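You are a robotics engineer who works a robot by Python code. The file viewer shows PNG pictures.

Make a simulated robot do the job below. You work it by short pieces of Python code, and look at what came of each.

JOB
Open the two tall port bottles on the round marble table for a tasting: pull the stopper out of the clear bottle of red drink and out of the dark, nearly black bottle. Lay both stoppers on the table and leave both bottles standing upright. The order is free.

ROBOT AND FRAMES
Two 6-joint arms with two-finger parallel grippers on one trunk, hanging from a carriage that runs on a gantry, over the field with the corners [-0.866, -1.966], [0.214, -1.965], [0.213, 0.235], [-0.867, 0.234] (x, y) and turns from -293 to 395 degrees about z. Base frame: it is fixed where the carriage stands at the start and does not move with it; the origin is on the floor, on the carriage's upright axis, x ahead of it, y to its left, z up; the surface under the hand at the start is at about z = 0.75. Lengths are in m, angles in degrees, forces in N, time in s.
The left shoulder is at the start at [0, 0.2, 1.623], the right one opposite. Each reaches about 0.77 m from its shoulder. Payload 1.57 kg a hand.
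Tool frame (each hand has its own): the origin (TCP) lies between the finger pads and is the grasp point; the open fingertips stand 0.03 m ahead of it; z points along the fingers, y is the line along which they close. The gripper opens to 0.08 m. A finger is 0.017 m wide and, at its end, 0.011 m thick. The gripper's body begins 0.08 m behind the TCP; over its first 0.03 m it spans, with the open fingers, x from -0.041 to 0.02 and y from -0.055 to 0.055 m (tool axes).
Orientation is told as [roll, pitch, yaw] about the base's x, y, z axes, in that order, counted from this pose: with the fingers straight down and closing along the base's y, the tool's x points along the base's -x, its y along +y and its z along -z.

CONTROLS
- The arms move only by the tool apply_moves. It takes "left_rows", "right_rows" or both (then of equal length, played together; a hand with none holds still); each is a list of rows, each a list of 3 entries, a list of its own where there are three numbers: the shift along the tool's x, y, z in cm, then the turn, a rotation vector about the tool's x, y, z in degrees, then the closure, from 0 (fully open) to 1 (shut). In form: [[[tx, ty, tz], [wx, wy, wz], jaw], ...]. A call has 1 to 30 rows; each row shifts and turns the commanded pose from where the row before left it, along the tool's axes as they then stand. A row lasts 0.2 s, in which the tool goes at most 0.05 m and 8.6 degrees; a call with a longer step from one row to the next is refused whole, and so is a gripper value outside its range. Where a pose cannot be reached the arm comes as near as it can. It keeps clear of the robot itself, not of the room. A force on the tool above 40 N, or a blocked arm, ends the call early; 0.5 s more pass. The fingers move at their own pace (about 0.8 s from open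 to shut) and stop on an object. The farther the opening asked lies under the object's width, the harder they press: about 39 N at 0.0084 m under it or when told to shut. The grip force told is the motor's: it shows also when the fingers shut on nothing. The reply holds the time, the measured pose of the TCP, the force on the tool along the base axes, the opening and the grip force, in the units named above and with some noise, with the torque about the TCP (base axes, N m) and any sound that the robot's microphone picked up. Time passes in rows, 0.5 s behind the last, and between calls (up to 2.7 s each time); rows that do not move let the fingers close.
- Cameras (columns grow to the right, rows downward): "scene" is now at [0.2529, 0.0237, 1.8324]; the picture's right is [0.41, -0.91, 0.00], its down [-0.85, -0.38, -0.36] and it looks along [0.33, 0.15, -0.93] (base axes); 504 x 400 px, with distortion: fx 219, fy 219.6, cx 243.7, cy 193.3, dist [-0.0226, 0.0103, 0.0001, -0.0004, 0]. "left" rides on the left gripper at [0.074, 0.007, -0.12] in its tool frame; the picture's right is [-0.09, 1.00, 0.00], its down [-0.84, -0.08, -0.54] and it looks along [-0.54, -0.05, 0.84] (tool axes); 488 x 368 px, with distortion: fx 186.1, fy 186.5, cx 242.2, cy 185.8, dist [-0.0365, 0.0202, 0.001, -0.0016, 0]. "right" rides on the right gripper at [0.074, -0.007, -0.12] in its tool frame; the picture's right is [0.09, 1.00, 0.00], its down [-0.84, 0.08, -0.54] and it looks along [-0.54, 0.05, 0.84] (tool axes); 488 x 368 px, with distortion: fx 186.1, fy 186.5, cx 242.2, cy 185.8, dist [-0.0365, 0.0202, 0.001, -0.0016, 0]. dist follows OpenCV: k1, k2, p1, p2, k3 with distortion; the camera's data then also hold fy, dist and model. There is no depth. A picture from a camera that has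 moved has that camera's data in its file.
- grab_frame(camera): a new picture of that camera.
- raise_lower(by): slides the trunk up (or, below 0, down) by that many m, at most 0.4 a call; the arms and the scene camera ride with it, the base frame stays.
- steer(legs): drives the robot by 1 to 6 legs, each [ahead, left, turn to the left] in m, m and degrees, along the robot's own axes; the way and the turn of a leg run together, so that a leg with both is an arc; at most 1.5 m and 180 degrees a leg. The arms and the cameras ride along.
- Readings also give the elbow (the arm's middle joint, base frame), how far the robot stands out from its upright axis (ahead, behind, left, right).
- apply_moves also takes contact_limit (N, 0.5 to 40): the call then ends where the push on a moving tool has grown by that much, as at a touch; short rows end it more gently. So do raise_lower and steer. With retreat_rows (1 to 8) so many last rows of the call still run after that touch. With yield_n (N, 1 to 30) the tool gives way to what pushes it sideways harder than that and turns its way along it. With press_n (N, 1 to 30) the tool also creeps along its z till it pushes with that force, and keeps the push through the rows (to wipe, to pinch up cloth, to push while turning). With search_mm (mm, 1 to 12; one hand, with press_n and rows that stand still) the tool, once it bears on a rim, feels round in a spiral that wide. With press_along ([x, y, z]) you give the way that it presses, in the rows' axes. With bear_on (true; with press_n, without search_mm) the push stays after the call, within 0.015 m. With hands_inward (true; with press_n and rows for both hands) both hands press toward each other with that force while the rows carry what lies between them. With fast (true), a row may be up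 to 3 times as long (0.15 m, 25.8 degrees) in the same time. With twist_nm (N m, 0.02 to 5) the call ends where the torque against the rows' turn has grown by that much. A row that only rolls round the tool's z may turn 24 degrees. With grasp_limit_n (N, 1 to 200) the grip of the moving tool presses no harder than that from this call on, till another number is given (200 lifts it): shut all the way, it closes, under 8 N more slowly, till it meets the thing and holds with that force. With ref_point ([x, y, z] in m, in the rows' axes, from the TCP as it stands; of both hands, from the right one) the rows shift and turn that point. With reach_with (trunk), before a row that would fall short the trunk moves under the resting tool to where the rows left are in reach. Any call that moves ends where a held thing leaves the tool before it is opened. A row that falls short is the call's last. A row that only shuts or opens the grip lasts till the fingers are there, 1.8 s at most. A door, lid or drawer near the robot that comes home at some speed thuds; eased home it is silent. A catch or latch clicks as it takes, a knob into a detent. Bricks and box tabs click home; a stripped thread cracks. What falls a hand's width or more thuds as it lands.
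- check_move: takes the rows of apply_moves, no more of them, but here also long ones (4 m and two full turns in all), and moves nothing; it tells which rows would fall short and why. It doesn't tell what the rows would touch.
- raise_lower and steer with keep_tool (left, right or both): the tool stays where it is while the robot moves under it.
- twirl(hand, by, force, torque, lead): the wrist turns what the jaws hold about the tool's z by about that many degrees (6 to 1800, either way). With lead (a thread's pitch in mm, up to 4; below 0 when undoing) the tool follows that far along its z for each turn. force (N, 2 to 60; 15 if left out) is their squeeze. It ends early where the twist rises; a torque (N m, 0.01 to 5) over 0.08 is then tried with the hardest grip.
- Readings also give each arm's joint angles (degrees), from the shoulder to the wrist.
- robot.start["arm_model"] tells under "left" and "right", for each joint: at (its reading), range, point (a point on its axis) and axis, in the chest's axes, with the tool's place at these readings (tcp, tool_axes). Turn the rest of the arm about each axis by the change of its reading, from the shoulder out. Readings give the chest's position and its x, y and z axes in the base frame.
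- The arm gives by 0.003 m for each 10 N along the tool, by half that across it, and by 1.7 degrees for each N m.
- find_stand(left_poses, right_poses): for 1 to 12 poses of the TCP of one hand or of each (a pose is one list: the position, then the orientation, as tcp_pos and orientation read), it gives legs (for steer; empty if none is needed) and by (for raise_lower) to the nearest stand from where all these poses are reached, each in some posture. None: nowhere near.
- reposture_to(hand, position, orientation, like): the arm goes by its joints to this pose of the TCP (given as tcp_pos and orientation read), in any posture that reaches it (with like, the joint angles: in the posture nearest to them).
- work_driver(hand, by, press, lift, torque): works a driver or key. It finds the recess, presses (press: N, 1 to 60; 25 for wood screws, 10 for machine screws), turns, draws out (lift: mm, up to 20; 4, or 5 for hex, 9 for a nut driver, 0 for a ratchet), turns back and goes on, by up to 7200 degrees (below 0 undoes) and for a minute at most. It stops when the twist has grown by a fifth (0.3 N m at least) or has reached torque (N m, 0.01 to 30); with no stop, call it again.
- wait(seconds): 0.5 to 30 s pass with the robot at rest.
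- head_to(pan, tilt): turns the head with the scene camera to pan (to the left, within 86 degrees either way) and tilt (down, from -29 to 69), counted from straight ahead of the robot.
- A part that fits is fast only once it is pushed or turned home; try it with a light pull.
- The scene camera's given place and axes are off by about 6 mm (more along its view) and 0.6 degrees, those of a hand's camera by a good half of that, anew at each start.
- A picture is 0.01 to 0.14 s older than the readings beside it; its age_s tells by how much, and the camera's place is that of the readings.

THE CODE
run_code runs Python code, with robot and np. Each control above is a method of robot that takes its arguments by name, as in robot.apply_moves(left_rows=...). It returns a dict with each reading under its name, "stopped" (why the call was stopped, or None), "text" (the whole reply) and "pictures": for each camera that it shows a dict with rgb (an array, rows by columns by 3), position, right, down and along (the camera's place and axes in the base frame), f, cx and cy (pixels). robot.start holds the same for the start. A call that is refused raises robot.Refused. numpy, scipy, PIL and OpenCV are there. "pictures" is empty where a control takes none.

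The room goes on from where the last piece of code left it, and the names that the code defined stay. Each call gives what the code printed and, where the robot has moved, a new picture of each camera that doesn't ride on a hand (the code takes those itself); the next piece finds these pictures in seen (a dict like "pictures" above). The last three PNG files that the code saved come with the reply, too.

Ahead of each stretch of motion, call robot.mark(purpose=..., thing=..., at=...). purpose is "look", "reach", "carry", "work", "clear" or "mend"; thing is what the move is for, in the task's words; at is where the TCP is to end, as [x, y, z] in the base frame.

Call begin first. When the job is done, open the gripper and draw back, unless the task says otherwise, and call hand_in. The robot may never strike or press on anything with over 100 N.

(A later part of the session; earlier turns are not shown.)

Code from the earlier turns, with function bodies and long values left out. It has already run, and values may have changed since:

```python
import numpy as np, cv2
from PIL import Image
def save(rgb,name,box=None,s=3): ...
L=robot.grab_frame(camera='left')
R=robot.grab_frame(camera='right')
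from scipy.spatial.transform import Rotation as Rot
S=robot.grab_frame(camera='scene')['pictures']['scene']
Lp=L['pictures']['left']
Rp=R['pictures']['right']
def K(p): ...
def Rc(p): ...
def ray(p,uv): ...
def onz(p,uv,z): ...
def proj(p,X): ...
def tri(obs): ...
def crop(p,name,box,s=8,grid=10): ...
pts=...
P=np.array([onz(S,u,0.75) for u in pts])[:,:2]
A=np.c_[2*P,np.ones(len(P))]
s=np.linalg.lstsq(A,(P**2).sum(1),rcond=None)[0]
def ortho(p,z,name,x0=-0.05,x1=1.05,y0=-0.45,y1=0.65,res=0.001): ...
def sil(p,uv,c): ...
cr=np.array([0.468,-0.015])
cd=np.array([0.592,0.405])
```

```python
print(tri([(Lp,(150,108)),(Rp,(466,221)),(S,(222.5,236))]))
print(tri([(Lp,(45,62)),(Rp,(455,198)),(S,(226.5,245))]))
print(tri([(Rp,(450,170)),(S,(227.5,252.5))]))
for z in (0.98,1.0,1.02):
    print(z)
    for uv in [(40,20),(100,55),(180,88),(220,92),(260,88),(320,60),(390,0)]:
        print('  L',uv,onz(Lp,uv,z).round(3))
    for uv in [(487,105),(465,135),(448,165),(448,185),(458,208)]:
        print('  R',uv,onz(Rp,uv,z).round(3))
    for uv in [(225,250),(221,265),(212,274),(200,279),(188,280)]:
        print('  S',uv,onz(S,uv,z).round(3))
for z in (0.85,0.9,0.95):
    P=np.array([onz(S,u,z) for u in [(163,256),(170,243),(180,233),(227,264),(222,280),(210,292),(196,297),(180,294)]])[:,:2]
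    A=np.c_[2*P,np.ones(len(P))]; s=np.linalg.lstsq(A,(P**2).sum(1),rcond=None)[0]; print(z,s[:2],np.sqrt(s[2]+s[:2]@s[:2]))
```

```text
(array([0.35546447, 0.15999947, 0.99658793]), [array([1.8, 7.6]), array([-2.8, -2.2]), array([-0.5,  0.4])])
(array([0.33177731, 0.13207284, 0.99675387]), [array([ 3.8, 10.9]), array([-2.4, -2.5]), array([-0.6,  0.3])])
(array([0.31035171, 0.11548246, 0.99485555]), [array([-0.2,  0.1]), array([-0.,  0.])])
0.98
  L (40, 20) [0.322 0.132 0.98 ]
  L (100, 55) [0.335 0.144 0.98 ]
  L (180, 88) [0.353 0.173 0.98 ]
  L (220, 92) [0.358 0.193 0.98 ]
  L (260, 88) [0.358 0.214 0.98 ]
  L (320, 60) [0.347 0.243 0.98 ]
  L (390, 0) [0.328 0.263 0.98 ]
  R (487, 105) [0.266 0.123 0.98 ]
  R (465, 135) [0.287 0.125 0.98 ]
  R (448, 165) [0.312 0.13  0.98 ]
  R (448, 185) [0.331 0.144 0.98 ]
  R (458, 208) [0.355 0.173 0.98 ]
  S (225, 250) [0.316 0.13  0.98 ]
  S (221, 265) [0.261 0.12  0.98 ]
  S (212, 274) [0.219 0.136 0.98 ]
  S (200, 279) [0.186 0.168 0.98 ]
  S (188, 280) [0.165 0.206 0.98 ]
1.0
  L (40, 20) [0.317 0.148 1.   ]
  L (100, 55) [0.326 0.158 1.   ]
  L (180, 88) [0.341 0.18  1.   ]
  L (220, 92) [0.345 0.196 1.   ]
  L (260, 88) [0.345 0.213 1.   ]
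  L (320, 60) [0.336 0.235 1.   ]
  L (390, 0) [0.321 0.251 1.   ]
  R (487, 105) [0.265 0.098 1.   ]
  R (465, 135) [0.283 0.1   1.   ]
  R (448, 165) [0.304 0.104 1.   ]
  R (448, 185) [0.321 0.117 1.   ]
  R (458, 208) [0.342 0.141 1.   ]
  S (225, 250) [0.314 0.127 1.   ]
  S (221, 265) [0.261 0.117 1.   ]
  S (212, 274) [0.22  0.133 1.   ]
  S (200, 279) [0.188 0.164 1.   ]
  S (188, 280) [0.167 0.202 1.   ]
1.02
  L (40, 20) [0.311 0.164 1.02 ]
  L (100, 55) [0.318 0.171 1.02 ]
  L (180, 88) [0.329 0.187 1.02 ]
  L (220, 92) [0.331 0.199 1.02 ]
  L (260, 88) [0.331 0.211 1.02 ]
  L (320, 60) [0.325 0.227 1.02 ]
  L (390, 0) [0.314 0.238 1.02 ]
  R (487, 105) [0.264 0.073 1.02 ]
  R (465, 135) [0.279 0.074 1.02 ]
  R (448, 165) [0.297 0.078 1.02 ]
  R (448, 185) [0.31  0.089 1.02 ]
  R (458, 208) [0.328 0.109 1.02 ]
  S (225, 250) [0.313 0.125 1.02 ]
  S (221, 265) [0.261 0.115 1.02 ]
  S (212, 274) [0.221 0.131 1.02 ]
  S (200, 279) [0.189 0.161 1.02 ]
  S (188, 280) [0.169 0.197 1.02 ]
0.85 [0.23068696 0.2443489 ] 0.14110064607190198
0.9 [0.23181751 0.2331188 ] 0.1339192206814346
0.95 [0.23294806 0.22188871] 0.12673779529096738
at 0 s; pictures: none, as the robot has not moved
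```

```python
from scipy.optimize import least_squares
AM=robot.start['arm_model']
J=[0,1,3,4,5,6]
def fk(h,q,chest):
    m=AM[h]; Rm=np.eye(3); t=np.zeros(3); pts=[]
    for k,j in enumerate(J):
        a=np.array(m['axis'][j],float); a/=np.linalg.norm(a); p=np.array(m['point'][j])
        pts.append(Rm@p+t)
        Rj=Rot.from_rotvec(a*np.radians(q[k]-m['at'][j])).as_matrix()
        t=t+Rm@(p-Rj@p); Rm=Rm@Rj
    tcp=Rm@np.array(m['tcp'])+t; Rt=Rm@np.array(m['tool_axes']).T
    C=Rot.from_euler('z',chest[3],degrees=True).as_matrix(); c=np.array(chest[:3])
    return C@tcp+c, C@Rt, [C@p+c for p in pts]
R0=np.diag([-1.,1,-1])
def ori2R(o): return Rot.from_euler('xyz',o,degrees=True).as_matrix()@R0
def R2ori(Rm): return Rot.from_matrix(Rm@R0.T).as_euler('xyz',degrees=True)
def YP(yaw,down): return ori2R([0,-(90-down),yaw])   # fingers heading yaw, dipped by down
lo=np.array([AM['left']['range'][j][0] for j in J]);hi=np.array([AM['left']['range'][j][1] for j in J])
def ik(h,p,Rm,chest,q0):
    def f(q):
        a,b,_=fk(h,q,chest); return np.r_[(a-p)*5,Rot.from_matrix(b@Rm.T).as_rotvec()]
    s=least_squares(f,np.clip(q0,lo+.1,hi-.1),bounds=(lo,hi),x_scale=50,max_nfev=60)
    return s.x,np.linalg.norm(s.fun)
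st=robot.start
q0={h:np.array(st[h+'_joint angles'])[J] for h in('left','right')}
for h in q0:
    a,b,pts=fk(h,q0[h],[0,0,1.622,0]); print(h,a.round(3),R2ori(b).round(1),np.round(pts,3))
red=np.array([0.460,-0.012]); dark=np.array([0.592,0.405])
def show(name,h,p,Rm,chest):
    best=None
    for s5 in (0,60,-60):
        q,e=ik(h,np.array(p),Rm,chest,[0,20,50,s5,50,0])
        if best is None or e<best[1]-1e-4: best=(q,e)
        if e<1e-3: break
    q,e=best; pts=fk(h,q,chest)[2]
    print('  %-12s %-5s'%(name,h),'e%.3f'%e,q.round(0),'elb',pts[2].round(2),'wr',pts[4].round(2))
for chest in ([0,0,1.42,0],[0.12,0.05,1.44,0],[0.18,0.15,1.44,10],[0.2,0.2,1.44,25]):
    print(chest)
    show('hold red','right',[*red,1.0],YP(25,20),chest)
    show('pull red','left',[*red,1.055],YP(-75,8),chest)
    show('lay red','left',[0.47,0.14,0.785],YP(-30,84),chest)
    show('hold dark','right',[*dark,1.0],YP(70,25),chest)
    show('pull dark','left',[*dark,1.055],YP(-15,8),chest)
    show('lay dark','left',[0.47,0.38,0.785],YP(0,84),chest)
```

```text
left [0.42  0.2   0.999] [  0.  -28.6   0. ] [[0.    0.2   1.717]
 [0.    0.2   1.622]
 [0.126 0.2   1.345]
 [0.174 0.2   1.278]
 [0.312 0.2   1.197]
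 [0.345 0.2   1.135]]
right [ 0.333 -0.046  0.999] [0. 0. 0.] [[ 0.    -0.2    1.717]
 [ 0.    -0.2    1.622]
 [ 0.176 -0.118  1.386]
 [ 0.214 -0.101  1.316]
 [ 0.333 -0.046  1.224]
 [ 0.333 -0.046  1.154]]
[0, 0, 1.42, 0]
  hold red     right e0.000 [-20.   4.  84.  15. -18. -16.] elb [ 0.05 -0.18  1.12] wr [ 0.27 -0.1   1.08]
  pull red     left  e0.000 [  1.  30.  45. -94.  74.  78.] elb [0.18 0.2  1.18] wr [0.4  0.2  1.09]
  lay red      left  e0.287 [ -6.  39.  14.   3. -40. -26.] elb [0.22 0.18 1.21] wr [0.38 0.16 1.04]
  hold dark    right e0.933 [ -42.   57.   14. -125.   15.  114.] elb [ 0.2  -0.02  1.29] wr [0.36 0.13 1.18]
  pull dark    left  e0.097 [ 34.  48.  14. -77.  47.  61.] elb [0.21 0.34 1.24] wr [0.37 0.45 1.1 ]
  lay dark     left  e0.378 [ 22.  40.  14.   3. -38. -23.] elb [0.21 0.28 1.21] wr [0.36 0.35 1.05]
[0.12, 0.05, 1.44, 0]
  hold red     right e0.000 [-18. -20. 102.  29. -14. -31.] elb [ 0.05 -0.17  1.14] wr [ 0.27 -0.1   1.08]
  pull red     left  e0.000 [ -9.   4.  81. -96.  65.  88.] elb [0.17 0.24 1.14] wr [0.4  0.2  1.09]
  lay red      left  e0.040 [-17.  32.  14.   2. -39. -15.] elb [0.3 0.2 1.2] wr [0.44 0.15 1.01]
  hold dark    right e0.467 [ -45.   52.   14. -108.   16.   97.] elb [0.3  0.03 1.28] wr [0.45 0.18 1.15]
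  pull dark    left  e0.000 [ 40.  14.  67. -94.  54.  85.] elb [0.2  0.32 1.15] wr [0.38 0.46 1.09]
  lay dark     left  e0.061 [ 22.  32.  14.   3. -39. -24.] elb [0.3  0.32 1.2 ] wr [0.43 0.37 1.02]
[0.18, 0.15, 1.44, 10]
  hold red     right e0.000 [  56.  -34.  109. -106.   67.   82.] elb [0.12 0.05 1.17] wr [ 0.27 -0.1   1.08]
  pull red     left  e0.000 [-39.   6.  79. -96.  46.  90.] elb [0.2  0.32 1.14] wr [0.4  0.2  1.09]
  lay red      left  e0.087 [-43.  33.  14.  -0. -39.   3.] elb [0.31 0.24 1.2 ] wr [0.43 0.16 1.02]
  hold dark    right e0.000 [ -30.   33.   39. -108.   28.   97.] elb [0.36 0.08 1.2 ] wr [0.52 0.21 1.1 ]
  pull dark    left  e0.000 [ 17.  -1.  87. -97.  42.  93.] elb [0.17 0.36 1.14] wr [0.38 0.46 1.09]
  lay dark     left  e0.000 [ -4.  17.  42.   1. -53.  -7.] elb [0.26 0.36 1.16] wr [0.45 0.38 1.01]
[0.2, 0.2, 1.44, 25]
  hold red     right e0.000 [-57. -63. 105.  80.  54. -45.] elb [ 0.25 -0.23  1.27] wr [ 0.27 -0.1   1.08]
  pull red     left  e0.000 [-57.  15.  66. -92.  43.  85.] elb [0.21 0.32 1.16] wr [0.4  0.2  1.09]
  lay red      left  e0.210 [-59.  35.  14.  -1. -38.   5.] elb [0.28 0.27 1.21] wr [0.41 0.18 1.03]
  hold dark    right e0.000 [ -14.    8.   78. -128.   36.  120.] elb [0.34 0.07 1.14] wr [0.52 0.21 1.1 ]
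  pull dark    left  e0.000 [ -8.   2.  84. -98.  32.  94.] elb [0.16 0.39 1.14] wr [0.38 0.46 1.09]
  lay dark     left  e0.006 [-25.  31.  14.  -0. -39.   0.] elb [0.3  0.38 1.2 ] wr [0.45 0.38 1.01]
at 0 s; pictures: none, as the robot has not moved
```

```python
crop(Lp,'l.png',(95,135,400,280),4)
crop(Rp,'r.png',(95,135,400,280),4)
crop(S,'a.png',(235,275,325,350),10)
def toolcam(p,r,h):
    Rt=ori2R(r[h+'_orientation']); t=np.array(r[h+'_tcp_pos']); q=dict(p)
    q['position']=Rt.T@(p['position']-t)
    for k in('right','down','along'): q[k]=Rt.T@p[k]
    return q
Lt=toolcam(Lp,st,'left'); Rt_=toolcam(Rp,st,'right')
print(Lt['position'],Rt_['position'])
for n,p in(('L',Lt),('R',Rt_)):
    for s in(-1,1):
        print(n,s,proj(p,[[x,s*0.04,z] for z in(0.03,0,-0.03) for x in(0.0085,-0.0085)]).round(1).tolist())
```

```text
[ 0.07286363  0.0068     -0.12184659] [ 0.07402056 -0.00577119 -0.12047099]
L -1 [[196.5, 157.7], [200.5, 174.4], [188.2, 174.4], [193.5, 192.9], [176.3, 198.3], [183.5, 218.8]]
L 1 [[287.3, 149.9], [286.6, 167.4], [295.6, 165.5], [294.3, 185.1], [307.8, 188.3], [305.2, 210.2]]
R -1 [[195.6, 151.4], [196.3, 168.8], [186.9, 167.4], [188.4, 186.9], [174.3, 190.9], [177.1, 212.7]]
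R 1 [[286.8, 159.1], [282.8, 175.8], [294.9, 176.1], [289.7, 194.5], [306.5, 200.6], [299.3, 221.0]]
at 0 s; pictures: l.png, r.png, a.png
```

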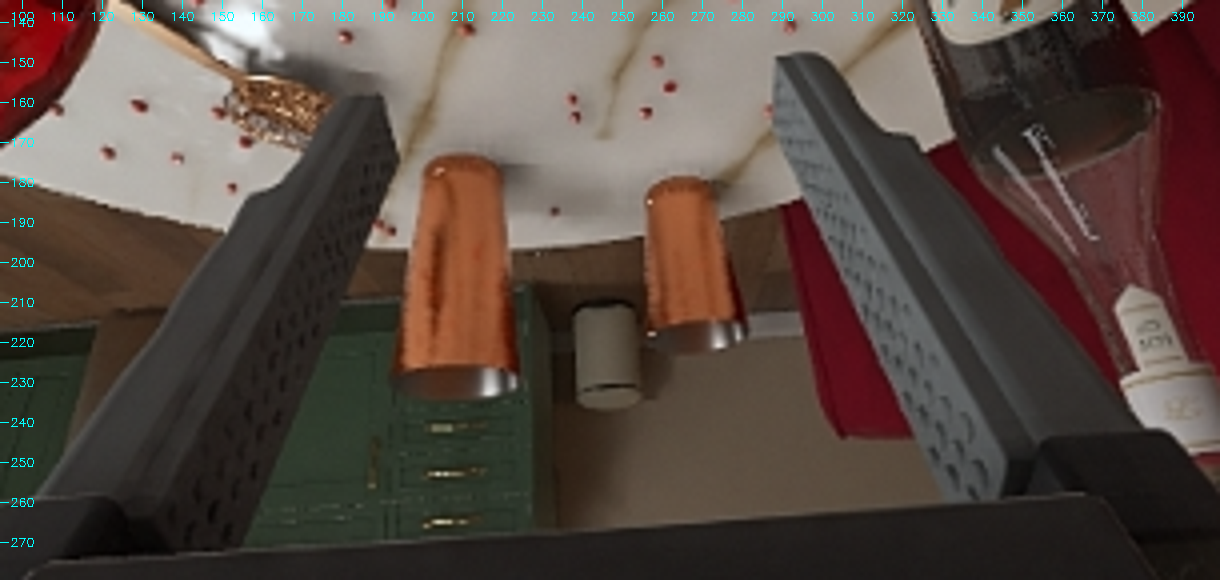

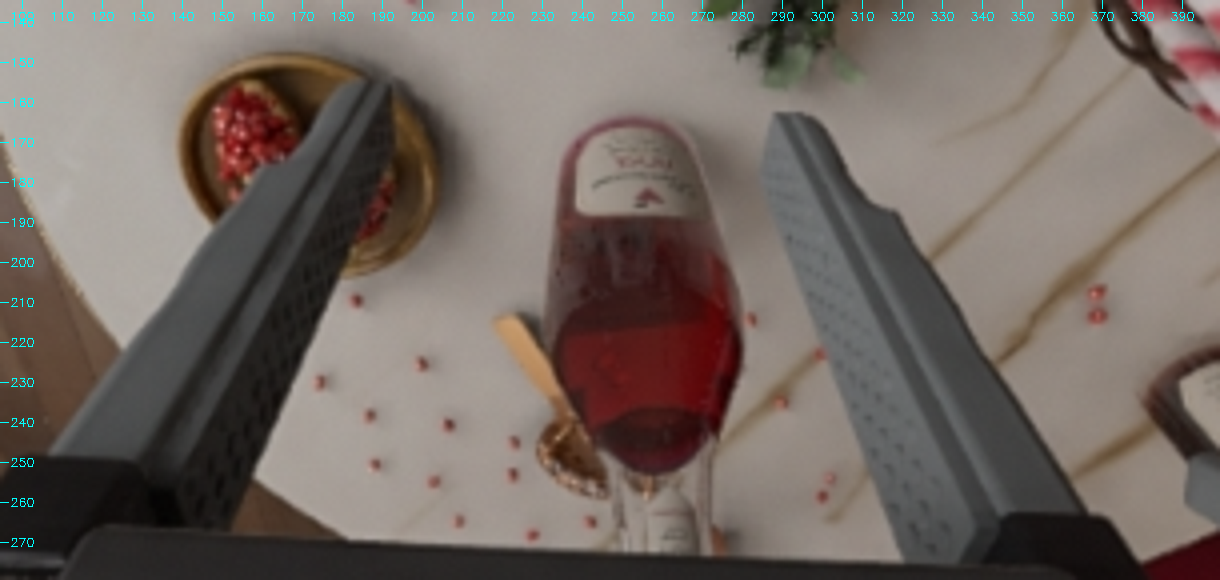

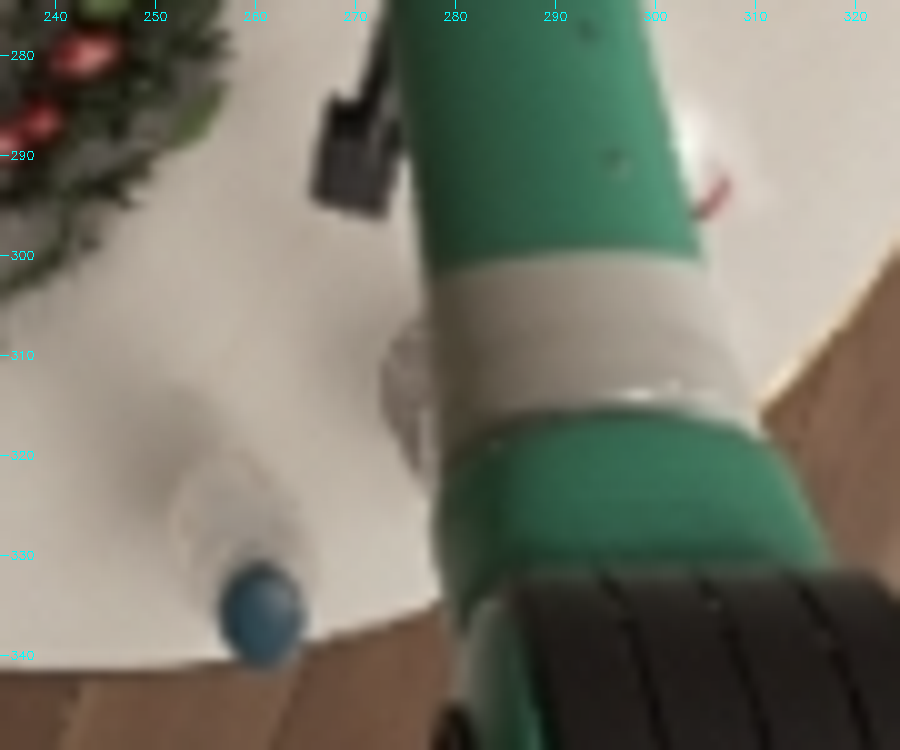

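```python
crop(Rp,'r.png',(60,0,200,60),8)
for uv in [(168,29),(181,15),(182,2)]: print(uv,onz(Rp,uv,0.75).round(3))
for uv in [(272.5,313),(277,306),(277,322)]: print('S',uv,onz(S,uv,0.75).round(3),onz(S,uv,0.9).round(3))
c=np.array([0.16,-0.195])
for uv in [(160,29),(140,21),(120,14),(100,6),(90,2)]: print(uv,sil(Rp,uv,c))
print(proj(S,[[*c,z] for z in(0.75,0.9,1.0,1.1)]))
```

```text
(168, 29) [ 0.22 -0.17  0.75]
(181, 15) [ 0.201 -0.149  0.75 ]
(182, 2) [ 0.187 -0.146  0.75 ]
S (272.5, 313) [ 0.175 -0.15   0.75 ] [ 0.186 -0.126  0.9  ]
S (277, 306) [ 0.209 -0.158  0.75 ] [ 0.215 -0.133  0.9  ]
S (277, 322) [ 0.15  -0.181  0.75 ] [ 0.165 -0.153  0.9  ]
(160, 29) (np.float64(0.6718), np.float64(0.0548))
(140, 21) (np.float64(0.7528), np.float64(0.0567))
(120, 14) (np.float64(0.8077), np.float64(0.0591))
(100, 6) (np.float64(0.8462), np.float64(0.0602))
(90, 2) (np.float64(0.8615), np.float64(0.0607))
[[280.83670789 321.19106411]
 [287.24621055 328.56269362]
 [292.9077163  335.07465936]
 [300.26188507 343.53588075]]
at 0 s; pictures: r.png
```

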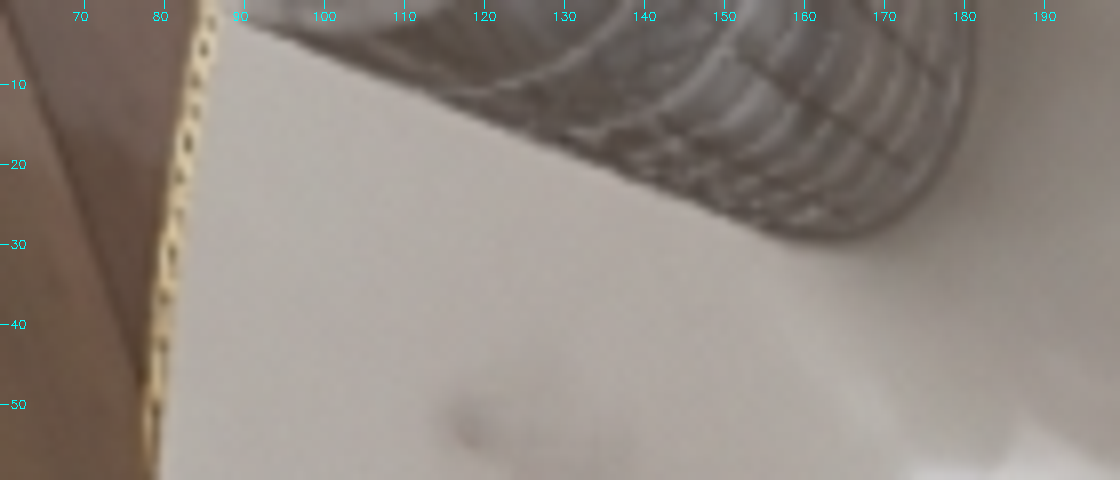

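```python
from scipy.spatial.transform import Slerp
from scipy.interpolate import PchipInterpolator
def dirv(yaw,down):
    y,d=np.radians([yaw,down]); return np.array([np.cos(y)*np.cos(d),np.sin(y)*np.cos(d),-np.sin(d)])
def W(p,yaw,down,jaw): return np.array([*p,yaw,down,jaw],float)
def path(ws,n,ts=None,ease=True):
    """smooth path through way points [x,y,z,yaw,dip,jaw]; n rows"""
    ws=np.array(ws,float)
    if ts is None:
        d=np.maximum(np.linalg.norm(np.diff(ws[:,:3],axis=0),axis=1)/0.04,np.linalg.norm(np.diff(ws[:,3:5],axis=0),axis=1)/7.5)+1e-6
        ts=np.r_[0,np.cumsum(d)]/d.sum()
    u=np.arange(1,n+1)/n
    if ease:
        v=np.minimum(1,np.minimum(np.arange(1,n+1),np.arange(n,0,-1))/2.2); u=np.cumsum(v)/v.sum()
    f=PchipInterpolator(ts,ws); return f(np.clip(u,0,1))
def rows_of(w0,P):
    p=np.array(w0[:3]);Rm=YP(w0[3],w0[4]);rows=[]
    for w in P:
        Rn=YP(w[3],w[4]); rows.append([(Rm.T@(w[:3]-p)*100).tolist(),Rot.from_matrix(Rm.T@Rn).as_rotvec(degrees=True).tolist(),float(np.clip(w[5],0,1))]); p=w[:3];Rm=Rn
    return rows
def steps(rows): return round(max(np.linalg.norm(r[0]) for r in rows),2),round(max(np.linalg.norm(r[1]) for r in rows),2)
# obstacles: upright cylinders (x,y,r,top)
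OB=dict(lant=(0.238,0.228,0.14,0.93),ring=(0.255,0.21,0.11,0.99),cane1=(0.36,0.155,0.025,1.005),cane2=(0.335,0.125,0.025,1.005),cane3=(0.31,0.11,0.025,1.003),
 redb=(0.46,-0.012,0.043,0.92),redn=(0.46,-0.012,0.018,1.06),darkb=(0.592,0.405,0.043,0.92),darkn=(0.592,0.405,0.018,1.06),
 water=(0.188,-0.18,0.04,1.05),water2=(0.105,-0.11,0.03,0.94),orn=(0.35,0.51,0.05,0.85),dish=(0.48,-0.195,0.07,0.8),green=(0.37,0.06,0.05,0.8))
def body(h,q,chest,jaw):
    t,Rm,pts=fk(h,q,chest); S_=[]
    for a,b,r,n in((pts[1],pts[2],0.055,'upper'),(pts[2],pts[4],0.045,'fore'),(pts[4],t-0.12*Rm[:,2],0.045,'wrist')):
        for u in np.linspace(0,1,8): S_.append((a+(b-a)*u,r,n))
    for x in(-0.03,0.01):
        for y in(-0.055,0,0.055):
            for z in(-0.092,-0.12): S_.append((t+Rm@[x,y,z],0.013,'body'))
    S_.append((t+Rm@[0.078,0,-0.13],0.028,'cam'))
    for s in(-1,1):
        for z in(0.024,0,-0.03,-0.06): S_.append((t+Rm@[0,s*(0.04*(1-jaw)+0.008),z],0.008,'fing'))
    return S_
def clear(S_,skip=()):
    out={}
    for c,r,n in S_:
        for k,(x,y,R_,top) in OB.items():
            if (n,k) in skip: continue
            d=np.hypot(max(0,np.hypot(c[0]-x,c[1]-y)-R_),max(0,c[2]-top))-r
            if d<out.get((n,k),9): out[(n,k)]=d
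    return out
def sim(name,h,P,chests,q,every=3):
    worst={};emax=0;dq=0;Q=[]
    if np.ndim(chests)==1: chests=[chests]*len(P)
    for w,c in zip(P,chests):
        qn,e=ik(h,w[:3],YP(w[3],w[4]),c,q); emax=max(emax,e); dq=max(dq,np.abs(qn-q).max()); q=qn;Q.append(q)
        for k,d in clear(body(h,q,c,w[5])).items(): worst[k]=min(worst.get(k,9),d)
    w=sorted(worst.items(),key=lambda kv:kv[1])[:4]
    print('%-10s %-5s e%.3f dq%.0f'%(name,h,emax,dq),'end',q.round(0),[('%s-%s'%k,round(float(d),3)) for k,d in w])
    sim.Q=np.array(Q)
    return q
c0=[0,0,1.622,0]; c1h=[0.08,0.02,1.622,-12]; c1=[0.08,0.02,1.41,-12]; c2=[0.195,0.195,1.41,18]
wl0=W(st['left_tcp_pos'],0,61.4,0); wr0=W(st['right_tcp_pos'],0,90,0)
wr1=W([0.386,-0.064,1.05],35,30,0.2); wl1=W([0.475,0.16,1.12],-20,20,0.2)
PL=path([wl0,W([0.46,0.195,1.09],0,30,0.1),wl1],11); PR=path([wr0,wr1],11)
print(steps(rows_of(wl0,PL)),steps(rows_of(wr0,PR)))
ql=sim('P1','left',PL,c0,q0['left']); print(sim.Q.round(0)); qr=sim('P1','right',PR,c0,q0['right']); print(sim.Q.round(0))
ch=np.r_[np.linspace(c0,c1h,6),np.linspace(c1h,c1,10)]
ql=sim('keep','left',[wl1]*16,ch,ql); print(sim.Q.round(0)); qr=sim('keep','right',[wr1]*16,ch,qr); print(sim.Q.round(0))
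```

```text
(np.float64(1.97), np.float64(6.5)) (np.float64(0.77), np.float64(7.14))
P1         left  e0.000 dq73 end [   7.    9.   56.   97.  -25. -107.] [('fing-cane1', 0.029), ('fing-cane2', 0.052), ('fing-ring', 0.056), ('cam-ring', 0.06)]
[[  -0.   15.   48.   -0.  -31.    0.]
 [  -0.   11.   54.   -0.  -28.    0.]
 [  -0.    9.   59.   -0.  -23.    1.]
 [  -0.    7.   61.   -1.  -18.    1.]
 [  -1.    6.   62.   -2.  -13.    3.]
 [  -1.    5.   62.   -5.   -9.    5.]
 [  -1.    5.   62.    0.   -5.   -0.]
 [   1.    5.   61.   71.   -5.  -74.]
 [   3.    6.   60.   95.  -13. -100.]
 [   6.    8.   57.   97.  -21. -106.]
 [   7.    9.   56.   97.  -25. -107.]]
P1         right e0.050 dq35 end [  -6.    3.   53.   91.  -25. -107.] [('cam-water', 0.009), ('wrist-water', 0.05), ('fing-redn', 0.054), ('fore-water', 0.068)]
[[ -25.   31.   26.   -1.  -55.   24.]
 [ -26.   23.   40.   -4.  -55.   23.]
 [ -26.   15.   54.   -5.  -55.   20.]
 [ -26.   11.   62.   -6.  -52.   16.]
 [ -25.    7.   66.   -6.  -46.   12.]
 [ -23.    4.   68.   -3.  -39.    5.]
 [ -20.    2.   68.    4.  -30.   -5.]
 [ -17.    1.   66.   18.  -23.  -24.]
 [ -12.    1.   62.   48.  -19.  -58.]
 [  -8.    2.   56.   79.  -21.  -93.]
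 [  -6.    3.   53.   91.  -25. -107.]]
keep       left  e0.001 dq14 end [ 18. -19. 138.  30. -55. -28.] [('cam-cane1', 0.065), ('cam-ring', 0.073), ('cam-cane2', 0.077), ('cam-cane3', 0.09)]
[[   7.    9.   56.   97.  -25. -107.]
 [   9.    3.   63.   93.  -25. -103.]
 [  11.   -2.   69.   91.  -25. -101.]
 [  13.   -6.   74.   91.  -25. -100.]
 [  16.  -11.   78.   91.  -25. -101.]
 [  18.  -15.   82.   93.  -25. -103.]
 [  18.  -15.   82.   93.  -25. -103.]
 [  18.  -17.   90.   80.  -25.  -89.]
 [  18.  -19.   97.   69.  -27.  -76.]
 [  18.  -20.  104.   59.  -29.  -65.]
 [  18.  -21.  111.   52.  -32.  -56.]
 [  18.  -22.  117.   45.  -36.  -49.]
 [  18.  -22.  122.   40.  -40.  -43.]
 [  18.  -21.  128.   36.  -45.  -37.]
 [  18.  -20.  133.   33.  -50.  -33.]
 [  18.  -19.  138.   30.  -55.  -28.]]
keep       right e0.054 dq14 end [-14. -16. 125.  34. -55. -38.] [('cam-water', 0.011), ('wrist-water', 0.041), ('fore-water', 0.044), ('fing-redn', 0.053)]
[[  -6.    3.   53.   91.  -25. -107.]
 [  -8.    2.   55.   90.  -26. -106.]
 [  -9.   -0.   57.   88.  -26. -105.]
 [ -10.   -2.   59.   87.  -27. -104.]
 [ -11.   -3.   61.   86.  -29. -104.]
 [ -12.   -5.   62.   85.  -30. -104.]
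 [ -12.   -5.   62.   85.  -30. -104.]
 [ -12.   -8.   73.   74.  -31.  -90.]
 [ -12.  -11.   82.   64.  -34.  -79.]
 [ -12.  -13.   89.   57.  -37.  -70.]
 [ -12.  -14.   97.   51.  -40.  -63.]
 [ -12.  -15.  103.   46.  -44.  -56.]
 [ -12.  -16.  109.   42.  -48.  -51.]
 [ -12.  -16.  115.   39.  -52.  -46.]
 [ -12.  -16.  120.   36.  -55.  -42.]
 [ -14.  -16.  125.   34.  -55.  -38.]]
at 0 s; pictures: none, as the robot has not moved
```

```python
def back(c,z,yaw,dip,s,jaw): return W(np.array([*c,z])-s*dirv(yaw,dip),yaw,dip,jaw)
def plan(c1,c2,verbose=False):
    c1h=[c1[0],c1[1],1.622,c1[3]]
    wr1=W([0.392,-0.046,1.085],26,20,0.2); wl1=W([0.445,0.155,1.15],-28,3,0.25)
    PL=path([wl0,W([0.45,0.1991,1.09],0,30,0.1),W([0.455,0.1991,1.135],0,7,0.2),wl1],14,ts=[0,0.36,0.66,1]); PR=path([wr0,wr1],14)
    print(steps(rows_of(wl0,PL)),steps(rows_of(wr0,PR)))
    ql=sim('P1','left',PL,c0,q0['left']); 
    if verbose: print(sim.Q.round(0))
    qr=sim('P1','right',PR,c0,q0['right'])
    if verbose: print(sim.Q.round(0))
    ch=np.r_[np.linspace(c0,c1h,6),np.linspace(c1h,c1,10)]
    ql=sim('keep','left',[wl1]*16,ch,ql); qr=sim('keep','right',[wr1]*16,ch,qr)
    wl2=back(red,1.056,-85,0,0.075,0.25); wr2=back(red,0.995,26,18,0.06,0.2)
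    ql=sim('pre','left',path([wl1,W([0.455,0.09,1.11],-70,0,0.25),wl2],11),c1,ql); qr=sim('pre','right',path([wr1,wr2],11),c1,qr)
    wl3=back(red,1.056,-85,0,0.018,0.25); wr3=back(red,0.995,26,18,0.005,0.2)
    ql=sim('grasp','left',path([wl2,wl3],4),c1,ql); qr=sim('grasp','right',path([wr2,wr3],4),c1,qr)
    wl4=wl3.copy(); wl4[2]+=0.05; wl4[5]=0.6
    ql=sim('pull','left',path([wl3,wl4],4),c1,ql)
    wl5=W([0.46,0.16,0.785],-85,72,0.6)
    ql=sim('lay','left',path([wl4,W([0.465,0.11,1.07],-85,15,.6),W([0.465,0.15,0.9],-85,55,.6),wl5],16),c1,ql)
    if verbose: print(sim.Q.round(0))
    wl6=W([0.47,0.17,1.14],-65,5,0.25); wr6=back(red,1.14,30,15,0.07,0.2)
    ql=sim('up','left',path([wl5,W([0.465,0.17,0.9],-85,55,.3),wl6],14),c1,ql); qr=sim('up','right',path([wr3,back(red,1.02,26,18,0.05,0.2),wr6],14),c1,qr)
    def ride(w,a,b):
        p=Rot.from_euler('z',b[3]-a[3],degrees=True).apply(w[:3]-np.array(a[:3]))+np.array(b[:3]); return W(p,w[3]+b[3]-a[3],w[4],w[5])
    ch=np.linspace(c1,c2,10)
    PL=[ride(wl6,c1,c) for c in ch]; PR=[ride(wr6,c1,c) for c in ch]
    ql=sim('ride','left',PL,ch,ql); qr=sim('ride','right',PR,ch,qr); print(PL[-1].round(3),PR[-1].round(3))
    wl7=back(dark,1.052,-35,0,0.075,0.25); wr7=back(dark,0.995,65,20,0.06,0.2)
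    ql=sim('pre','left',path([PL[-1],wl7],8),c2,ql); qr=sim('pre','right',path([PR[-1],wr7],8),c2,qr)
    wl8=back(dark,1.052,-35,0,0.018,0.25); wr8=back(dark,0.995,65,20,0.005,0.2)
    ql=sim('grasp','left',path([wl7,wl8],4),c2,ql); qr=sim('grasp','right',path([wr7,wr8],4),c2,qr)
    wl9=wl8.copy(); wl9[2]+=0.05; wl9[5]=0.6
    ql=sim('pull','left',path([wl8,wl9],4),c2,ql)
    wl10=W([0.45,0.36,0.785],-65,72,0.6)
    ql=sim('lay','left',path([wl9,W([0.49,0.42,1.07],-45,15,.6),W([0.455,0.37,0.9],-60,55,.6),wl10],16),c2,ql)
    if verbose: print(sim.Q.round(0))
plan([0.10,0.02,1.41,-10],[0.195,0.195,1.41,15],True)
```

```text
(np.float64(2.22), np.float64(8.47)) (np.float64(0.81), np.float64(5.87))
P1         left  e0.000 dq18 end [ 14.  10.  43. -59.  51.  43.] [('fing-cane1', 0.03), ('cam-cane1', 0.05), ('fing-cane2', 0.052), ('cam-ring', 0.055)]
[[ -0.  15.  48.  -0. -31.   0.]
 [ -0.  11.  56.  -0. -28.   0.]
 [ -0.   7.  61.  -0. -24.   0.]
 [ -0.   5.  64.  -0. -17.   0.]
 [ -0.   3.  65.  -0. -10.   1.]
 [ -0.   2.  64.  -8.  -1.   8.]
 [ -0.   2.  60.   1.  11.  -1.]
 [ -0.   3.  55.   0.  21.  -0.]
 [ -0.   4.  51.   0.  27.  -0.]
 [  1.   4.  51.  -6.  29.   5.]
 [  4.   4.  51. -22.  32.  18.]
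 [  8.   5.  50. -40.  38.  32.]
 [ 12.   8.  46. -53.  47.  41.]
 [ 14.  10.  43. -59.  51.  43.]]
P1         right e0.060 dq100 end [ -17.   -0.   57.  146.  -16. -150.] [('cam-water', 0.029), ('fing-redn', 0.043), ('wrist-water', 0.059), ('fore-water', 0.067)]
[[ -25.   32.   25.   -1.  -55.   25.]
 [ -26.   26.   36.   -4.  -55.   25.]
 [ -27.   17.   51.   -6.  -55.   25.]
 [ -28.   12.   61.   -8.  -55.   24.]
 [ -28.    9.   66.  -10.  -53.   23.]
 [ -28.    6.   70.  -11.  -47.   23.]
 [ -28.    3.   72.  -13.  -41.   22.]
 [ -27.    1.   72.  -14.  -34.   21.]
 [ -26.   -1.   72.  -15.  -27.   19.]
 [ -25.   -2.   71.  -14.  -18.   16.]
 [ -23.   -2.   68.   -8.   -9.    8.]
 [ -20.   -2.   65.   90.   -3.  -91.]
 [ -18.   -1.   60.  142.  -11. -146.]
 [ -17.   -0.   57.  146.  -16. -150.]]
keep       left  e0.000 dq9 end [  31.  -28.  135. -107.   53.  113.] [('cam-cane1', 0.059), ('cam-ring', 0.061), ('cam-cane2', 0.073), ('cam-cane3', 0.085)]
keep       right e0.000 dq31 end [-25. -24. 132.  16. -40. -16.] [('cam-water', 0.031), ('fing-redn', 0.043), ('fore-water', 0.056), ('wrist-water', 0.059)]
pre        left  e0.000 dq10 end [ 23.   8.  75. -91.  98.  84.] [('body-cane1', 0.028), ('cam-cane1', 0.029), ('cam-ring', 0.033), ('wrist-cane1', 0.036)]
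pre        right e0.000 dq2 end [-27. -21. 111.  26. -20. -27.] [('fore-water', -0.008), ('wrist-water', -0.008), ('fing-redn', 0.027), ('cam-water', 0.031)]
grasp      left  e0.000 dq4 end [ 13.   8.  76. -90.  88.  84.] [('fing-redn', 0.012), ('body-cane1', 0.028), ('cam-cane1', 0.032), ('wrist-cane1', 0.034)]
grasp      right e0.000 dq4 end [-29. -11.  99.  22. -18. -23.] [('fore-water', -0.015), ('wrist-water', -0.006), ('fing-redn', 0.014), ('body-redn', 0.052)]
pull       left  e0.000 dq5 end [ 13.   6.  90. -90.  88.  96.] [('fing-redn', 0.011), ('cam-cane1', 0.036), ('wrist-cane1', 0.04), ('body-cane1', 0.041)]
lay        left  e0.000 dq10 end [  12.   17.   47. -160.   65.   84.] [('body-cane1', 0.007), ('body-lant', 0.012), ('fore-ring', 0.012), ('fore-cane1', 0.02)]
[[  16.    7.   90.  -92.   91.   97.]
 [  21.    8.   90.  -94.   97.   98.]
 [  26.   10.   89.  -97.  102.   98.]
 [  29.   11.   89. -101.  106.   97.]
 [  30.   12.   89. -106.  107.   96.]
 [  30.   12.   89. -111.  108.   94.]
 [  29.   12.   89. -118.  107.   92.]
 [  28.   12.   88. -124.  106.   90.]
 [  26.   11.   86. -131.  103.   88.]
 [  24.   11.   84. -137.  100.   87.]
 [  22.   11.   81. -143.   96.   85.]
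 [  20.   11.   76. -148.   91.   85.]
 [  18.   12.   71. -152.   85.   84.]
 [  15.   13.   63. -156.   77.   84.]
 [  13.   15.   53. -159.   70.   84.]
 [  12.   17.   47. -160.   65.   84.]]
up         left  e0.000 dq10 end [ 43.   4. 106. -92.  99. 110.] [('body-cane1', 0.008), ('body-lant', 0.012), ('fore-ring', 0.018), ('body-ring', 0.024)]
up         right e0.000 dq4 end [-18. -18. 143.  26. -53. -22.] [('fore-water', -0.013), ('wrist-water', 0.007), ('fing-redn', 0.014), ('cam-water', 0.044)]
ride       left  e0.000 dq0 end [ 43.   4. 106. -92.  99. 110.] [('upper-ring', 0.065), ('fore-ring', 0.075), ('cam-ring', 0.08), ('fing-darkn', 0.088)]
ride       right e0.000 dq0 end [-18. -18. 143.  26. -53. -22.] [('upper-water', 0.038), ('fore-water', 0.048), ('cam-water', 0.066), ('cam-redn', 0.08)]
[  0.467   0.487   1.14  -40.      5.      0.25 ] [ 0.496  0.263  1.158 55.    15.     0.2  ]
pre        left  e0.000 dq4 end [ 28.   3.  82. -89.  78.  84.] [('fing-darkn', 0.038), ('cam-orn', 0.099), ('upper-ring', 0.109), ('fore-ring', 0.119)]
pre        right e0.000 dq8 end [-20.   2.  92.  50. -38. -54.] [('fing-darkn', 0.026), ('fore-cane2', 0.055), ('fore-cane1', 0.056), ('fore-cane3', 0.06)]
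grasp      left  e0.000 dq4 end [ 17.   6.  77. -87.  67.  83.] [('fing-darkn', 0.012), ('wrist-darkn', 0.075), ('body-darkn', 0.079), ('cam-darkb', 0.09)]
grasp      right e0.000 dq6 end [-24.  12.  75.  54. -30. -60.] [('fing-darkn', 0.014), ('body-darkn', 0.05), ('fore-cane1', 0.051), ('fore-cane2', 0.054)]
pull       left  e0.000 dq5 end [ 17.   5.  91. -93.  67.  96.] [('fing-darkn', 0.01), ('wrist-darkn', 0.075), ('body-darkn', 0.079), ('cam-darkb', 0.094)]
lay        left  e0.000 dq9 end [  -8.    7.   62. -161.   65.  100.] [('cam-orn', 0.012), ('fing-darkn', 0.024), ('body-darkb', 0.039), ('body-lant', 0.042)]
[[  19.    3.   94.  -95.   71.   99.]
 [  24.    1.   99.  -98.   80.  101.]
 [  28.   -0.  102. -102.   88.  103.]
 [  29.   -0.  104. -105.   93.  103.]
 [  28.    0.  104. -110.   96.  103.]
 [  27.   -0.  104. -115.   98.  102.]
 [  24.   -0.  104. -121.   98.  101.]
 [  20.   -1.  103. -126.   97.  100.]
 [  16.   -1.  102. -132.   95.  100.]
 [  12.   -2.   99. -138.   92.   99.]
 [   8.   -1.   96. -143.   89.   99.]
 [   4.   -1.   91. -148.   85.   99.]
 [   0.    1.   85. -152.   80.   99.]
 [  -3.    3.   77. -156.   75.   99.]
 [  -6.    5.   68. -160.   68.  100.]
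 [  -8.    7.   62. -161.   65.  100.]]
at 0 s; pictures: none, as the robot has not moved
```

```python
hd=np.degrees(np.arctan2(red[1]+0.2,red[0])); print(hd)
def inpl(r,z,dip,jaw,yaw=None): return W([r*np.cos(np.radians(hd)),-0.2+r*np.sin(np.radians(hd)),z],hd if yaw is None else yaw,dip,jaw)
wl0=W([0.4195,0.1995,1.0],0,61.4,0); wr0=W([0.333,-0.0457,1.0],0,90,0)
wr1=inpl(0.424,1.085,22,0.2); wl1=W([0.445,0.155,1.15],-28,3,0.25)
PL=path([wl0,W([0.45,0.1995,1.09],0,30,0.1),W([0.455,0.1995,1.135],0,7,0.2),wl1],15,ts=[0,0.36,0.66,1])
PR=path([wr0,inpl(0.385,1.035,55,0.1),wr1],15,ts=[0,0.55,1])
rl,rr=rows_of(wl0,PL),rows_of(wr0,PR); print(steps(rl),steps(rr))
ql=sim('P1','left',PL,c0,q0['left']); qr=sim('P1','right',PR,c0,q0['right']); print(sim.Q.round(0))
print(robot.check_move(left_rows=rl,right_rows=rr)['text'])
c0l=[0,0,1.41,0]; c1=[0.125,0.085,1.41,-7]
ch=np.r_[np.linspace(c0,c0l,10),np.linspace(c0l,c1,6)]
ql=sim('keep','left',[wl1]*16,ch,ql); print(sim.Q.round(0)); qr=sim('keep','right',[wr1]*16,ch,qr); print(sim.Q.round(0))
```

```text
22.229621091237785
(np.float64(2.07), np.float64(7.91)) (np.float64(1.15), np.float64(6.1))
P1         left  e0.000 dq17 end [ 14.  10.  43. -59.  51.  43.] [('fing-cane1', 0.03), ('cam-cane1', 0.05), ('fing-cane2', 0.053), ('cam-ring', 0.056)]
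P1         right e0.053 dq14 end [-22.  -1.  60.  -1.   9.   1.] [('cam-water', 0.026), ('fing-redn', 0.041), ('wrist-water', 0.07), ('body-redn', 0.076)]
[[-25.  32.  25.  -1. -55.  23.]
 [-25.  27.  34.  -2. -55.  21.]
 [-25.  19.  47.  -3. -55.  17.]
 [-25.  13.  57.  -3. -55.  13.]
 [-24.  10.  64.  -3. -54.   9.]
 [-24.   7.  67.  -2. -50.   5.]
 [-23.   4.  70.  -1. -45.   2.]
 [-22.   2.  71.  -0. -39.   0.]
 [-22.  -0.  72.   0. -33.  -1.]
 [-22.  -1.  72.   1. -26.  -1.]
 [-22.  -2.  71.   1. -19.  -2.]
 [-22.  -3.  69.   2. -11.  -3.]
 [-22.  -2.  66.   7.  -3.  -7.]
 [-22.  -1.  62.  -2.   5.   2.]
 [-22.  -1.  60.  -1.   9.   1.]]
right hand would fall short: row 2, 3, 4, 5, 6 (row 2: joint 5 at its end (1 is at the shoulder); short by 0.004 m and 5.0 degrees; another posture of the arm reaches the last pose; with reach_with the robot looks for a place from which the rows are in reach)
keep       left  e0.000 dq14 end [  -6.  -33.  137. -138.   23.  139.] [('cam-cane1', 0.059), ('cam-ring', 0.061), ('cam-cane2', 0.073), ('cam-cane3', 0.085)]
[[  14.   10.   43.  -59.   51.   43.]
 [  14.    5.   57.  -66.   47.   54.]
 [  14.    2.   68.  -73.   44.   64.]
 [  14.   -0.   77.  -80.   43.   74.]
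 [  14.   -2.   84.  -87.   42.   83.]
 [  14.   -3.   91.  -93.   42.   92.]
 [  14.   -3.   98.  -99.   43.  100.]
 [  14.   -3.  103. -105.   44.  108.]
 [  14.   -3.  109. -111.   46.  116.]
 [  14.   -2.  114. -116.   48.  123.]
 [  14.   -2.  114. -116.   48.  123.]
 [  13.   -8.  120. -118.   46.  125.]
 [  11.  -14.  125. -120.   43.  126.]
 [   8.  -21.  130. -122.   39.  127.]
 [   3.  -27.  134. -126.   32.  130.]
 [  -6.  -33.  137. -138.   23.  139.]]
keep       right e0.000 dq12 end [ -4. -33. 139.  34. -45. -36.] [('cam-water', 0.04), ('fing-redn', 0.041), ('fore-water', 0.057), ('wrist-water', 0.07)]
[[-22.  -1.  60.  -1.   9.   1.]
 [-22.  -4.  70.  -4.   2.   4.]
 [-22.  -6.  79.   1.  -5.  -1.]
 [-22.  -8.  87.   1. -11.  -1.]
 [-22.  -9.  94.   0. -17.  -0.]
 [-22. -10. 101.   0. -23.  -0.]
 [-22. -10. 107.   0. -28.  -0.]
 [-22. -10. 112.   0. -34.  -0.]
 [-22. -10. 118.   0. -40.  -0.]
 [-22.  -9. 122.   0. -46.  -0.]
 [-22.  -9. 122.   0. -46.  -0.]
 [-21. -14. 127.   3. -45.  -3.]
 [-19. -19. 131.   8. -44.  -8.]
 [-16. -23. 134.  14. -44. -14.]
 [-11. -28. 137.  22. -43. -23.]
 [ -4. -33. 139.  34. -45. -36.]]
at 0 s; pictures: scene
```

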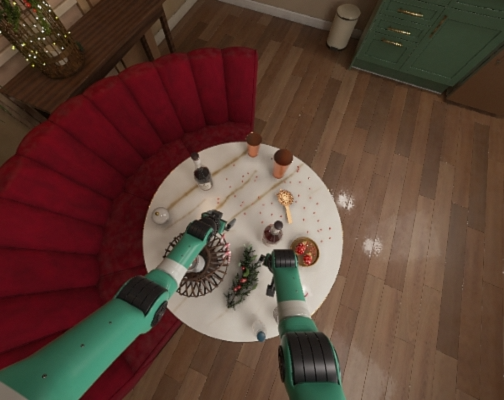

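```python
wl1=W([0.40,0.14,1.15],-38,3,0.25)
PL=path([wl0,W([0.445,0.1995,1.09],0,30,0.1),W([0.445,0.1995,1.135],0,7,0.2),wl1],16,ts=[0,0.33,0.6,1])
PR=path([wr0,inpl(0.39,1.0,80,0.03,6),inpl(0.411,1.008,64,0.08,16),inpl(0.421,1.04,44,0.14),wr1],16,ts=[0,0.15,0.38,0.66,1])
rl,rr=rows_of(wl0,PL),rows_of(wr0,PR); print(steps(rl),steps(rr))
ql=sim('P1','left',PL,c0,q0['left']); qr=sim('P1','right',PR,c0,q0['right']); print(sim.Q.round(0))
ck=robot.check_move(left_rows=rl,right_rows=rr)['text']; print(ck)
def ride(w,a,b):
    p=Rot.from_euler('z',b[3]-a[3],degrees=True).apply(w[:3]-np.array(a[:3]))+np.array(b[:3]); return W(p,w[3]+b[3]-a[3],w[4],w[5])
c0l=[0,0,1.42,0]; c1=[0.14,0.08,1.42,-20]
ch=np.linspace(c0,c0l,10)
ql=sim('keep','left',[wl1]*10,ch,ql); qr=sim('keep','right',[wr1]*10,ch,qr)
ch=np.linspace(c0l,c1,8); PLr=[ride(wl1,c0l,c) for c in ch]
ql=sim('ride','left',PLr,ch,ql); qr=sim('keep','right',[wr1]*8,ch,qr); print(PLr[-1])
wl2=back(red,1.056,-85,0,0.075,0.25); wr2=back(red,0.995,22,20,0.06,0.2)
ql=sim('pre','left',path([PLr[-1],wl2],8),c1,ql); qr=sim('pre','right',path([wr1,wr2],8),c1,qr)
wl3=back(red,1.056,-85,0,0.018,0.25); wr3=back(red,0.995,22,20,0.005,0.2)
ql=sim('grasp','left',path([wl2,wl3],4),c1,ql); qr=sim('grasp','right',path([wr2,wr3],4),c1,qr)
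wl4=wl3.copy(); wl4[2]+=0.05; wl4[5]=0.6
ql=sim('pull','left',path([wl3,wl4],4),c1,ql)
wl5=W([0.485,0.13,0.785],-95,72,0.6)
ql=sim('lay','left',path([wl4,W([0.475,0.09,1.07],-88,15,.6),W([0.485,0.125,0.9],-94,55,.6),wl5],16),c1,ql)
```

```text
(np.float64(2.07), np.float64(8.83)) (np.float64(1.29), np.float64(5.71))
P1         left  e0.000 dq17 end [ 19.   6.  49. -73.  62.  52.] [('fing-cane1', 0.03), ('fing-cane2', 0.053), ('cam-cane1', 0.054), ('cam-ring', 0.055)]
P1         right e0.002 dq6 end [-22.  -1.  60.  -1.   9.   1.] [('cam-water', 0.038), ('fing-redn', 0.04), ('fing-redb', 0.068), ('body-redn', 0.069)]
[[-25.  32.  25.  -1. -55.  24.]
 [-24.  29.  31.  -3. -54.  22.]
 [-24.  25.  36.  -4. -51.  20.]
 [-24.  22.  41.  -5. -48.  17.]
 [-24.  19.  45.  -6. -45.  15.]
 [-24.  16.  49.  -6. -41.  12.]
 [-24.  13.  52.  -5. -36.  10.]
 [-23.  10.  56.  -4. -32.   6.]
 [-23.   8.  59.  -2. -27.   3.]
 [-22.   5.  61.  -0. -22.   0.]
 [-22.   4.  62.   0. -16.  -0.]
 [-22.   2.  62.   0. -11.  -0.]
 [-22.   1.  62.   1.  -5.  -1.]
 [-22.   0.  61.  -5.   1.   5.]
 [-22.  -0.  60.  -1.   6.   1.]
 [-22.  -1.  60.  -1.   9.   1.]]
every row is in reach
keep       left  e0.000 dq12 end [  19.   -6.  115. -105.   61.  114.] [('cam-ring', 0.061), ('cam-cane1', 0.073), ('cam-cane2', 0.081), ('cam-cane3', 0.089)]
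keep       right e0.000 dq10 end [-22.  -9. 120.   0. -43.  -0.] [('cam-water', 0.04), ('fing-redn', 0.041), ('fore-water', 0.061), ('wrist-water', 0.07)]
ride       left  e0.000 dq0 end [  19.   -6.  115. -105.   61.  114.] [('cam-cane1', 0.054), ('cam-ring', 0.061), ('upper-ring', 0.07), ('cam-cane2', 0.072)]
keep       right e0.000 dq8 end [-15. -27. 133.  35. -47. -37.] [('cam-water', 0.04), ('fing-redn', 0.041), ('fore-water', 0.061), ('wrist-water', 0.07)]
[  0.56375987   0.07474891   1.15       -58.           3.
   0.25      ]
pre        left  e0.000 dq5 end [ 25.  -7.  91. -90.  90.  84.] [('fing-redn', 0.027), ('body-cane1', 0.028), ('wrist-cane1', 0.036), ('cam-cane1', 0.037)]
pre        right e0.000 dq3 end [-18. -24. 113.  49. -30. -54.] [('fore-water', 0.008), ('wrist-water', 0.008), ('fing-redn', 0.026), ('cam-water', 0.04)]
grasp      left  e0.000 dq5 end [ 11.  -6.  89. -88.  76.  83.] [('fing-redn', 0.012), ('body-cane1', 0.028), ('cam-cane1', 0.032), ('wrist-cane1', 0.034)]
grasp      right e0.000 dq4 end [-24. -15. 102.  44. -24. -47.] [('fore-water', 0.009), ('wrist-water', 0.009), ('fing-redn', 0.014), ('body-redn', 0.05)]
pull       left  e0.000 dq5 end [ 11.  -7. 103. -91.  76.  96.] [('fing-redn', 0.011), ('cam-cane1', 0.036), ('wrist-cane1', 0.04), ('body-cane1', 0.041)]
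lay        left  e0.000 dq10 end [   6.   11.   53. -160.   63.   90.] [('fore-cane1', 0.03), ('fing-redn', 0.03), ('fore-ring', 0.033), ('body-cane1', 0.034)]
at 0 s; pictures: scene
```

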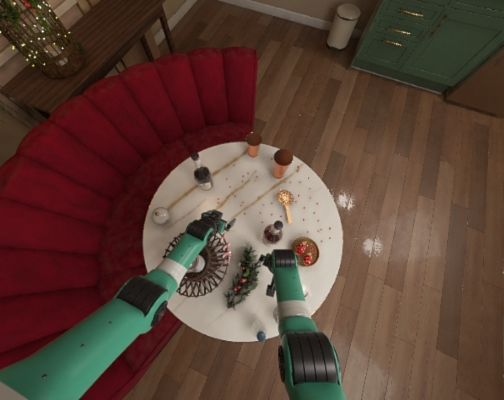

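```python
PL=path([wl0,W([0.445,0.1995,1.09],0,30,0.1),W([0.445,0.1995,1.135],0,7,0.2),wl1],16,ts=[0,0.33,0.615,1])
rl=rows_of(wl0,PL); print(steps(rl))
assert steps(rl)[1]<8.58
cur={'left':wl0.copy(),'right':wr0.copy()}
KEYS=('time_s','left_tcp_pos','left_orientation','left_force','left_opening','left_gripper_force','left_joint angles','right_tcp_pos','right_orientation','right_force','right_opening','right_gripper_force','right_joint angles','robot x, y, heading','chest position')
def rep(r):
    global last; last=r
    print(r['text'])
    for h in('left','right'):
        Rm=ori2R(r[h+'_orientation']); w=cur[h]
        print(h,'err mm',((np.array(r[h+'_tcp_pos'])-w[:3])*1000).round(1),'deg',Rot.from_matrix(Rm@YP(w[3],w[4]).T).as_rotvec(degrees=True).round(2))
def go(PL=None,PR=None,**kw):
    a={}
    if PL is not None: a['left_rows']=rows_of(cur['left'],PL)
    if PR is not None: a['right_rows']=rows_of(cur['right'],PR)
    r=robot.apply_moves(**a,**kw)
    if PL is not None: cur['left']=np.array(PL[-1])
    if PR is not None: cur['right']=np.array(PR[-1])
    rep(r); return r
V={}
def snap(tag):
    for c in('left','right','scene'): V[tag,c]=robot.grab_frame(camera=c)['pictures'][c]
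    V[tag,'r']=last
    save(np.ascontiguousarray(V[tag,'left']['rgb'][::-1,::-1]),'l.png',s=2); save(np.ascontiguousarray(V[tag,'right']['rgb'][::-1,::-1]),'r.png',s=2)
V[0,'left']=Lp;V[0,'right']=Rp;V[0,'scene']=S;V[0,'r']=st
robot.mark(purpose='reach',thing='neck and stopper of the clear bottle of red drink',at=[0.455,-0.014,0.997])
r=go(PL,PR); snap(1)
```

```text
(np.float64(2.09), np.float64(9.09))
Traceback (most recent call last):
  File "code13", line 3, in <module>
    assert steps(rl)[1]<8.58
           ^^^^^^^^^^^^^^^^^
AssertionError
at 0 s; pictures: none, as the robot has not moved
```

```python
PL=path([wl0,W([0.445,0.1995,1.09],0,30,0.1),W([0.445,0.1995,1.135],0,7,0.2),wl1],16,ts=[0,0.32,0.57,1])
rl=rows_of(wl0,PL); print(steps(rl))
assert steps(rl)[1]<8.58
cur={'left':wl0.copy(),'right':wr0.copy()}
def rep(r):
    global last; last=r
    print(r['text'])
    for h in('left','right'):
        Rm=ori2R(r[h+'_orientation']); w=cur[h]
        print(h,'err mm',((np.array(r[h+'_tcp_pos'])-w[:3])*1000).round(1),'deg',Rot.from_matrix(Rm@YP(w[3],w[4]).T).as_rotvec(degrees=True).round(2))
def go(PL=None,PR=None,**kw):
    a={}
    if PL is not None: a['left_rows']=rows_of(cur['left'],PL)
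    if PR is not None: a['right_rows']=rows_of(cur['right'],PR)
    r=robot.apply_moves(**a,**kw)
    if PL is not None: cur['left']=np.array(PL[-1])
    if PR is not None: cur['right']=np.array(PR[-1])
    rep(r); return r
V={}
def snap(tag):
    for c in('left','right','scene'): V[tag,c]=robot.grab_frame(camera=c)['pictures'][c]
    V[tag,'r']=last
    save(np.ascontiguousarray(V[tag,'left']['rgb'][::-1,::-1]),'l.png',s=2); save(np.ascontiguousarray(V[tag,'right']['rgb'][::-1,::-1]),'r.png',s=2)
V[0,'left']=Lp;V[0,'right']=Rp;V[0,'scene']=S;V[0,'r']=st
robot.mark(purpose='reach',thing='neck and stopper of the clear bottle of red drink',at=[0.455,-0.014,0.997])
r=go(PL,PR); snap(1)
```

```text
(np.float64(2.12), np.float64(8.36))
time_s: 4.0
left_tcp_pos: [0.4013, 0.1389, 1.1512]
left_orientation: [0.0, -87.1, -37.8]
left_force: [0.1, -0.4, -0.1]
left_ft_torque: [0.01, 0.01, -0.03]
left_opening: 0.061
left_gripper_force: 0.0
left_joint angles: [19.4, 5.7, 0.0, 49.1, -72.3, 61.9, 51.2]
left_elbow: [0.0606, 0.2222, 1.3242]
right_tcp_pos: [0.3929, -0.0399, 1.0857]
right_orientation: [0.6, -67.8, 21.7]
right_force: [0.7, 0.0, 0.4]
right_ft_torque: [0.03, 0.01, 0.01]
right_opening: 0.0639
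right_gripper_force: 0.1
right_joint angles: [-22.2, -0.4, 0.0, 59.6, -0.8, 8.7, 1.0]
right_elbow: [0.0272, -0.1884, 1.32]
left joints allow a turn about the tool's z of: [220.0, -120.0]
right joints allow a turn about the tool's z of: [170.0, -180.0]
trunk travel left (down, up): [-0.622, 0.014]
robot x, y, heading: [0.0025, -0.0004, 0.1]
stands out: [0.45, 0.094, 0.337, 0.282]
chest position: [-0.0003, -0.0015, 1.622]
chest axes: [[1.0, 0.0, 0.0], [0.0, 1.0, 0.0], [0.0, 0.0, 1.0]]
head pan, tilt: [24.1, 68.8]
left err mm [ 1.3 -1.1  1.2] deg [-0.06 -0.08  0.2 ]
right err mm [ 0.4 -0.3  0.7] deg [0.13 0.27 0.03]
at 4 s; pictures: scene, l.png, r.png
```

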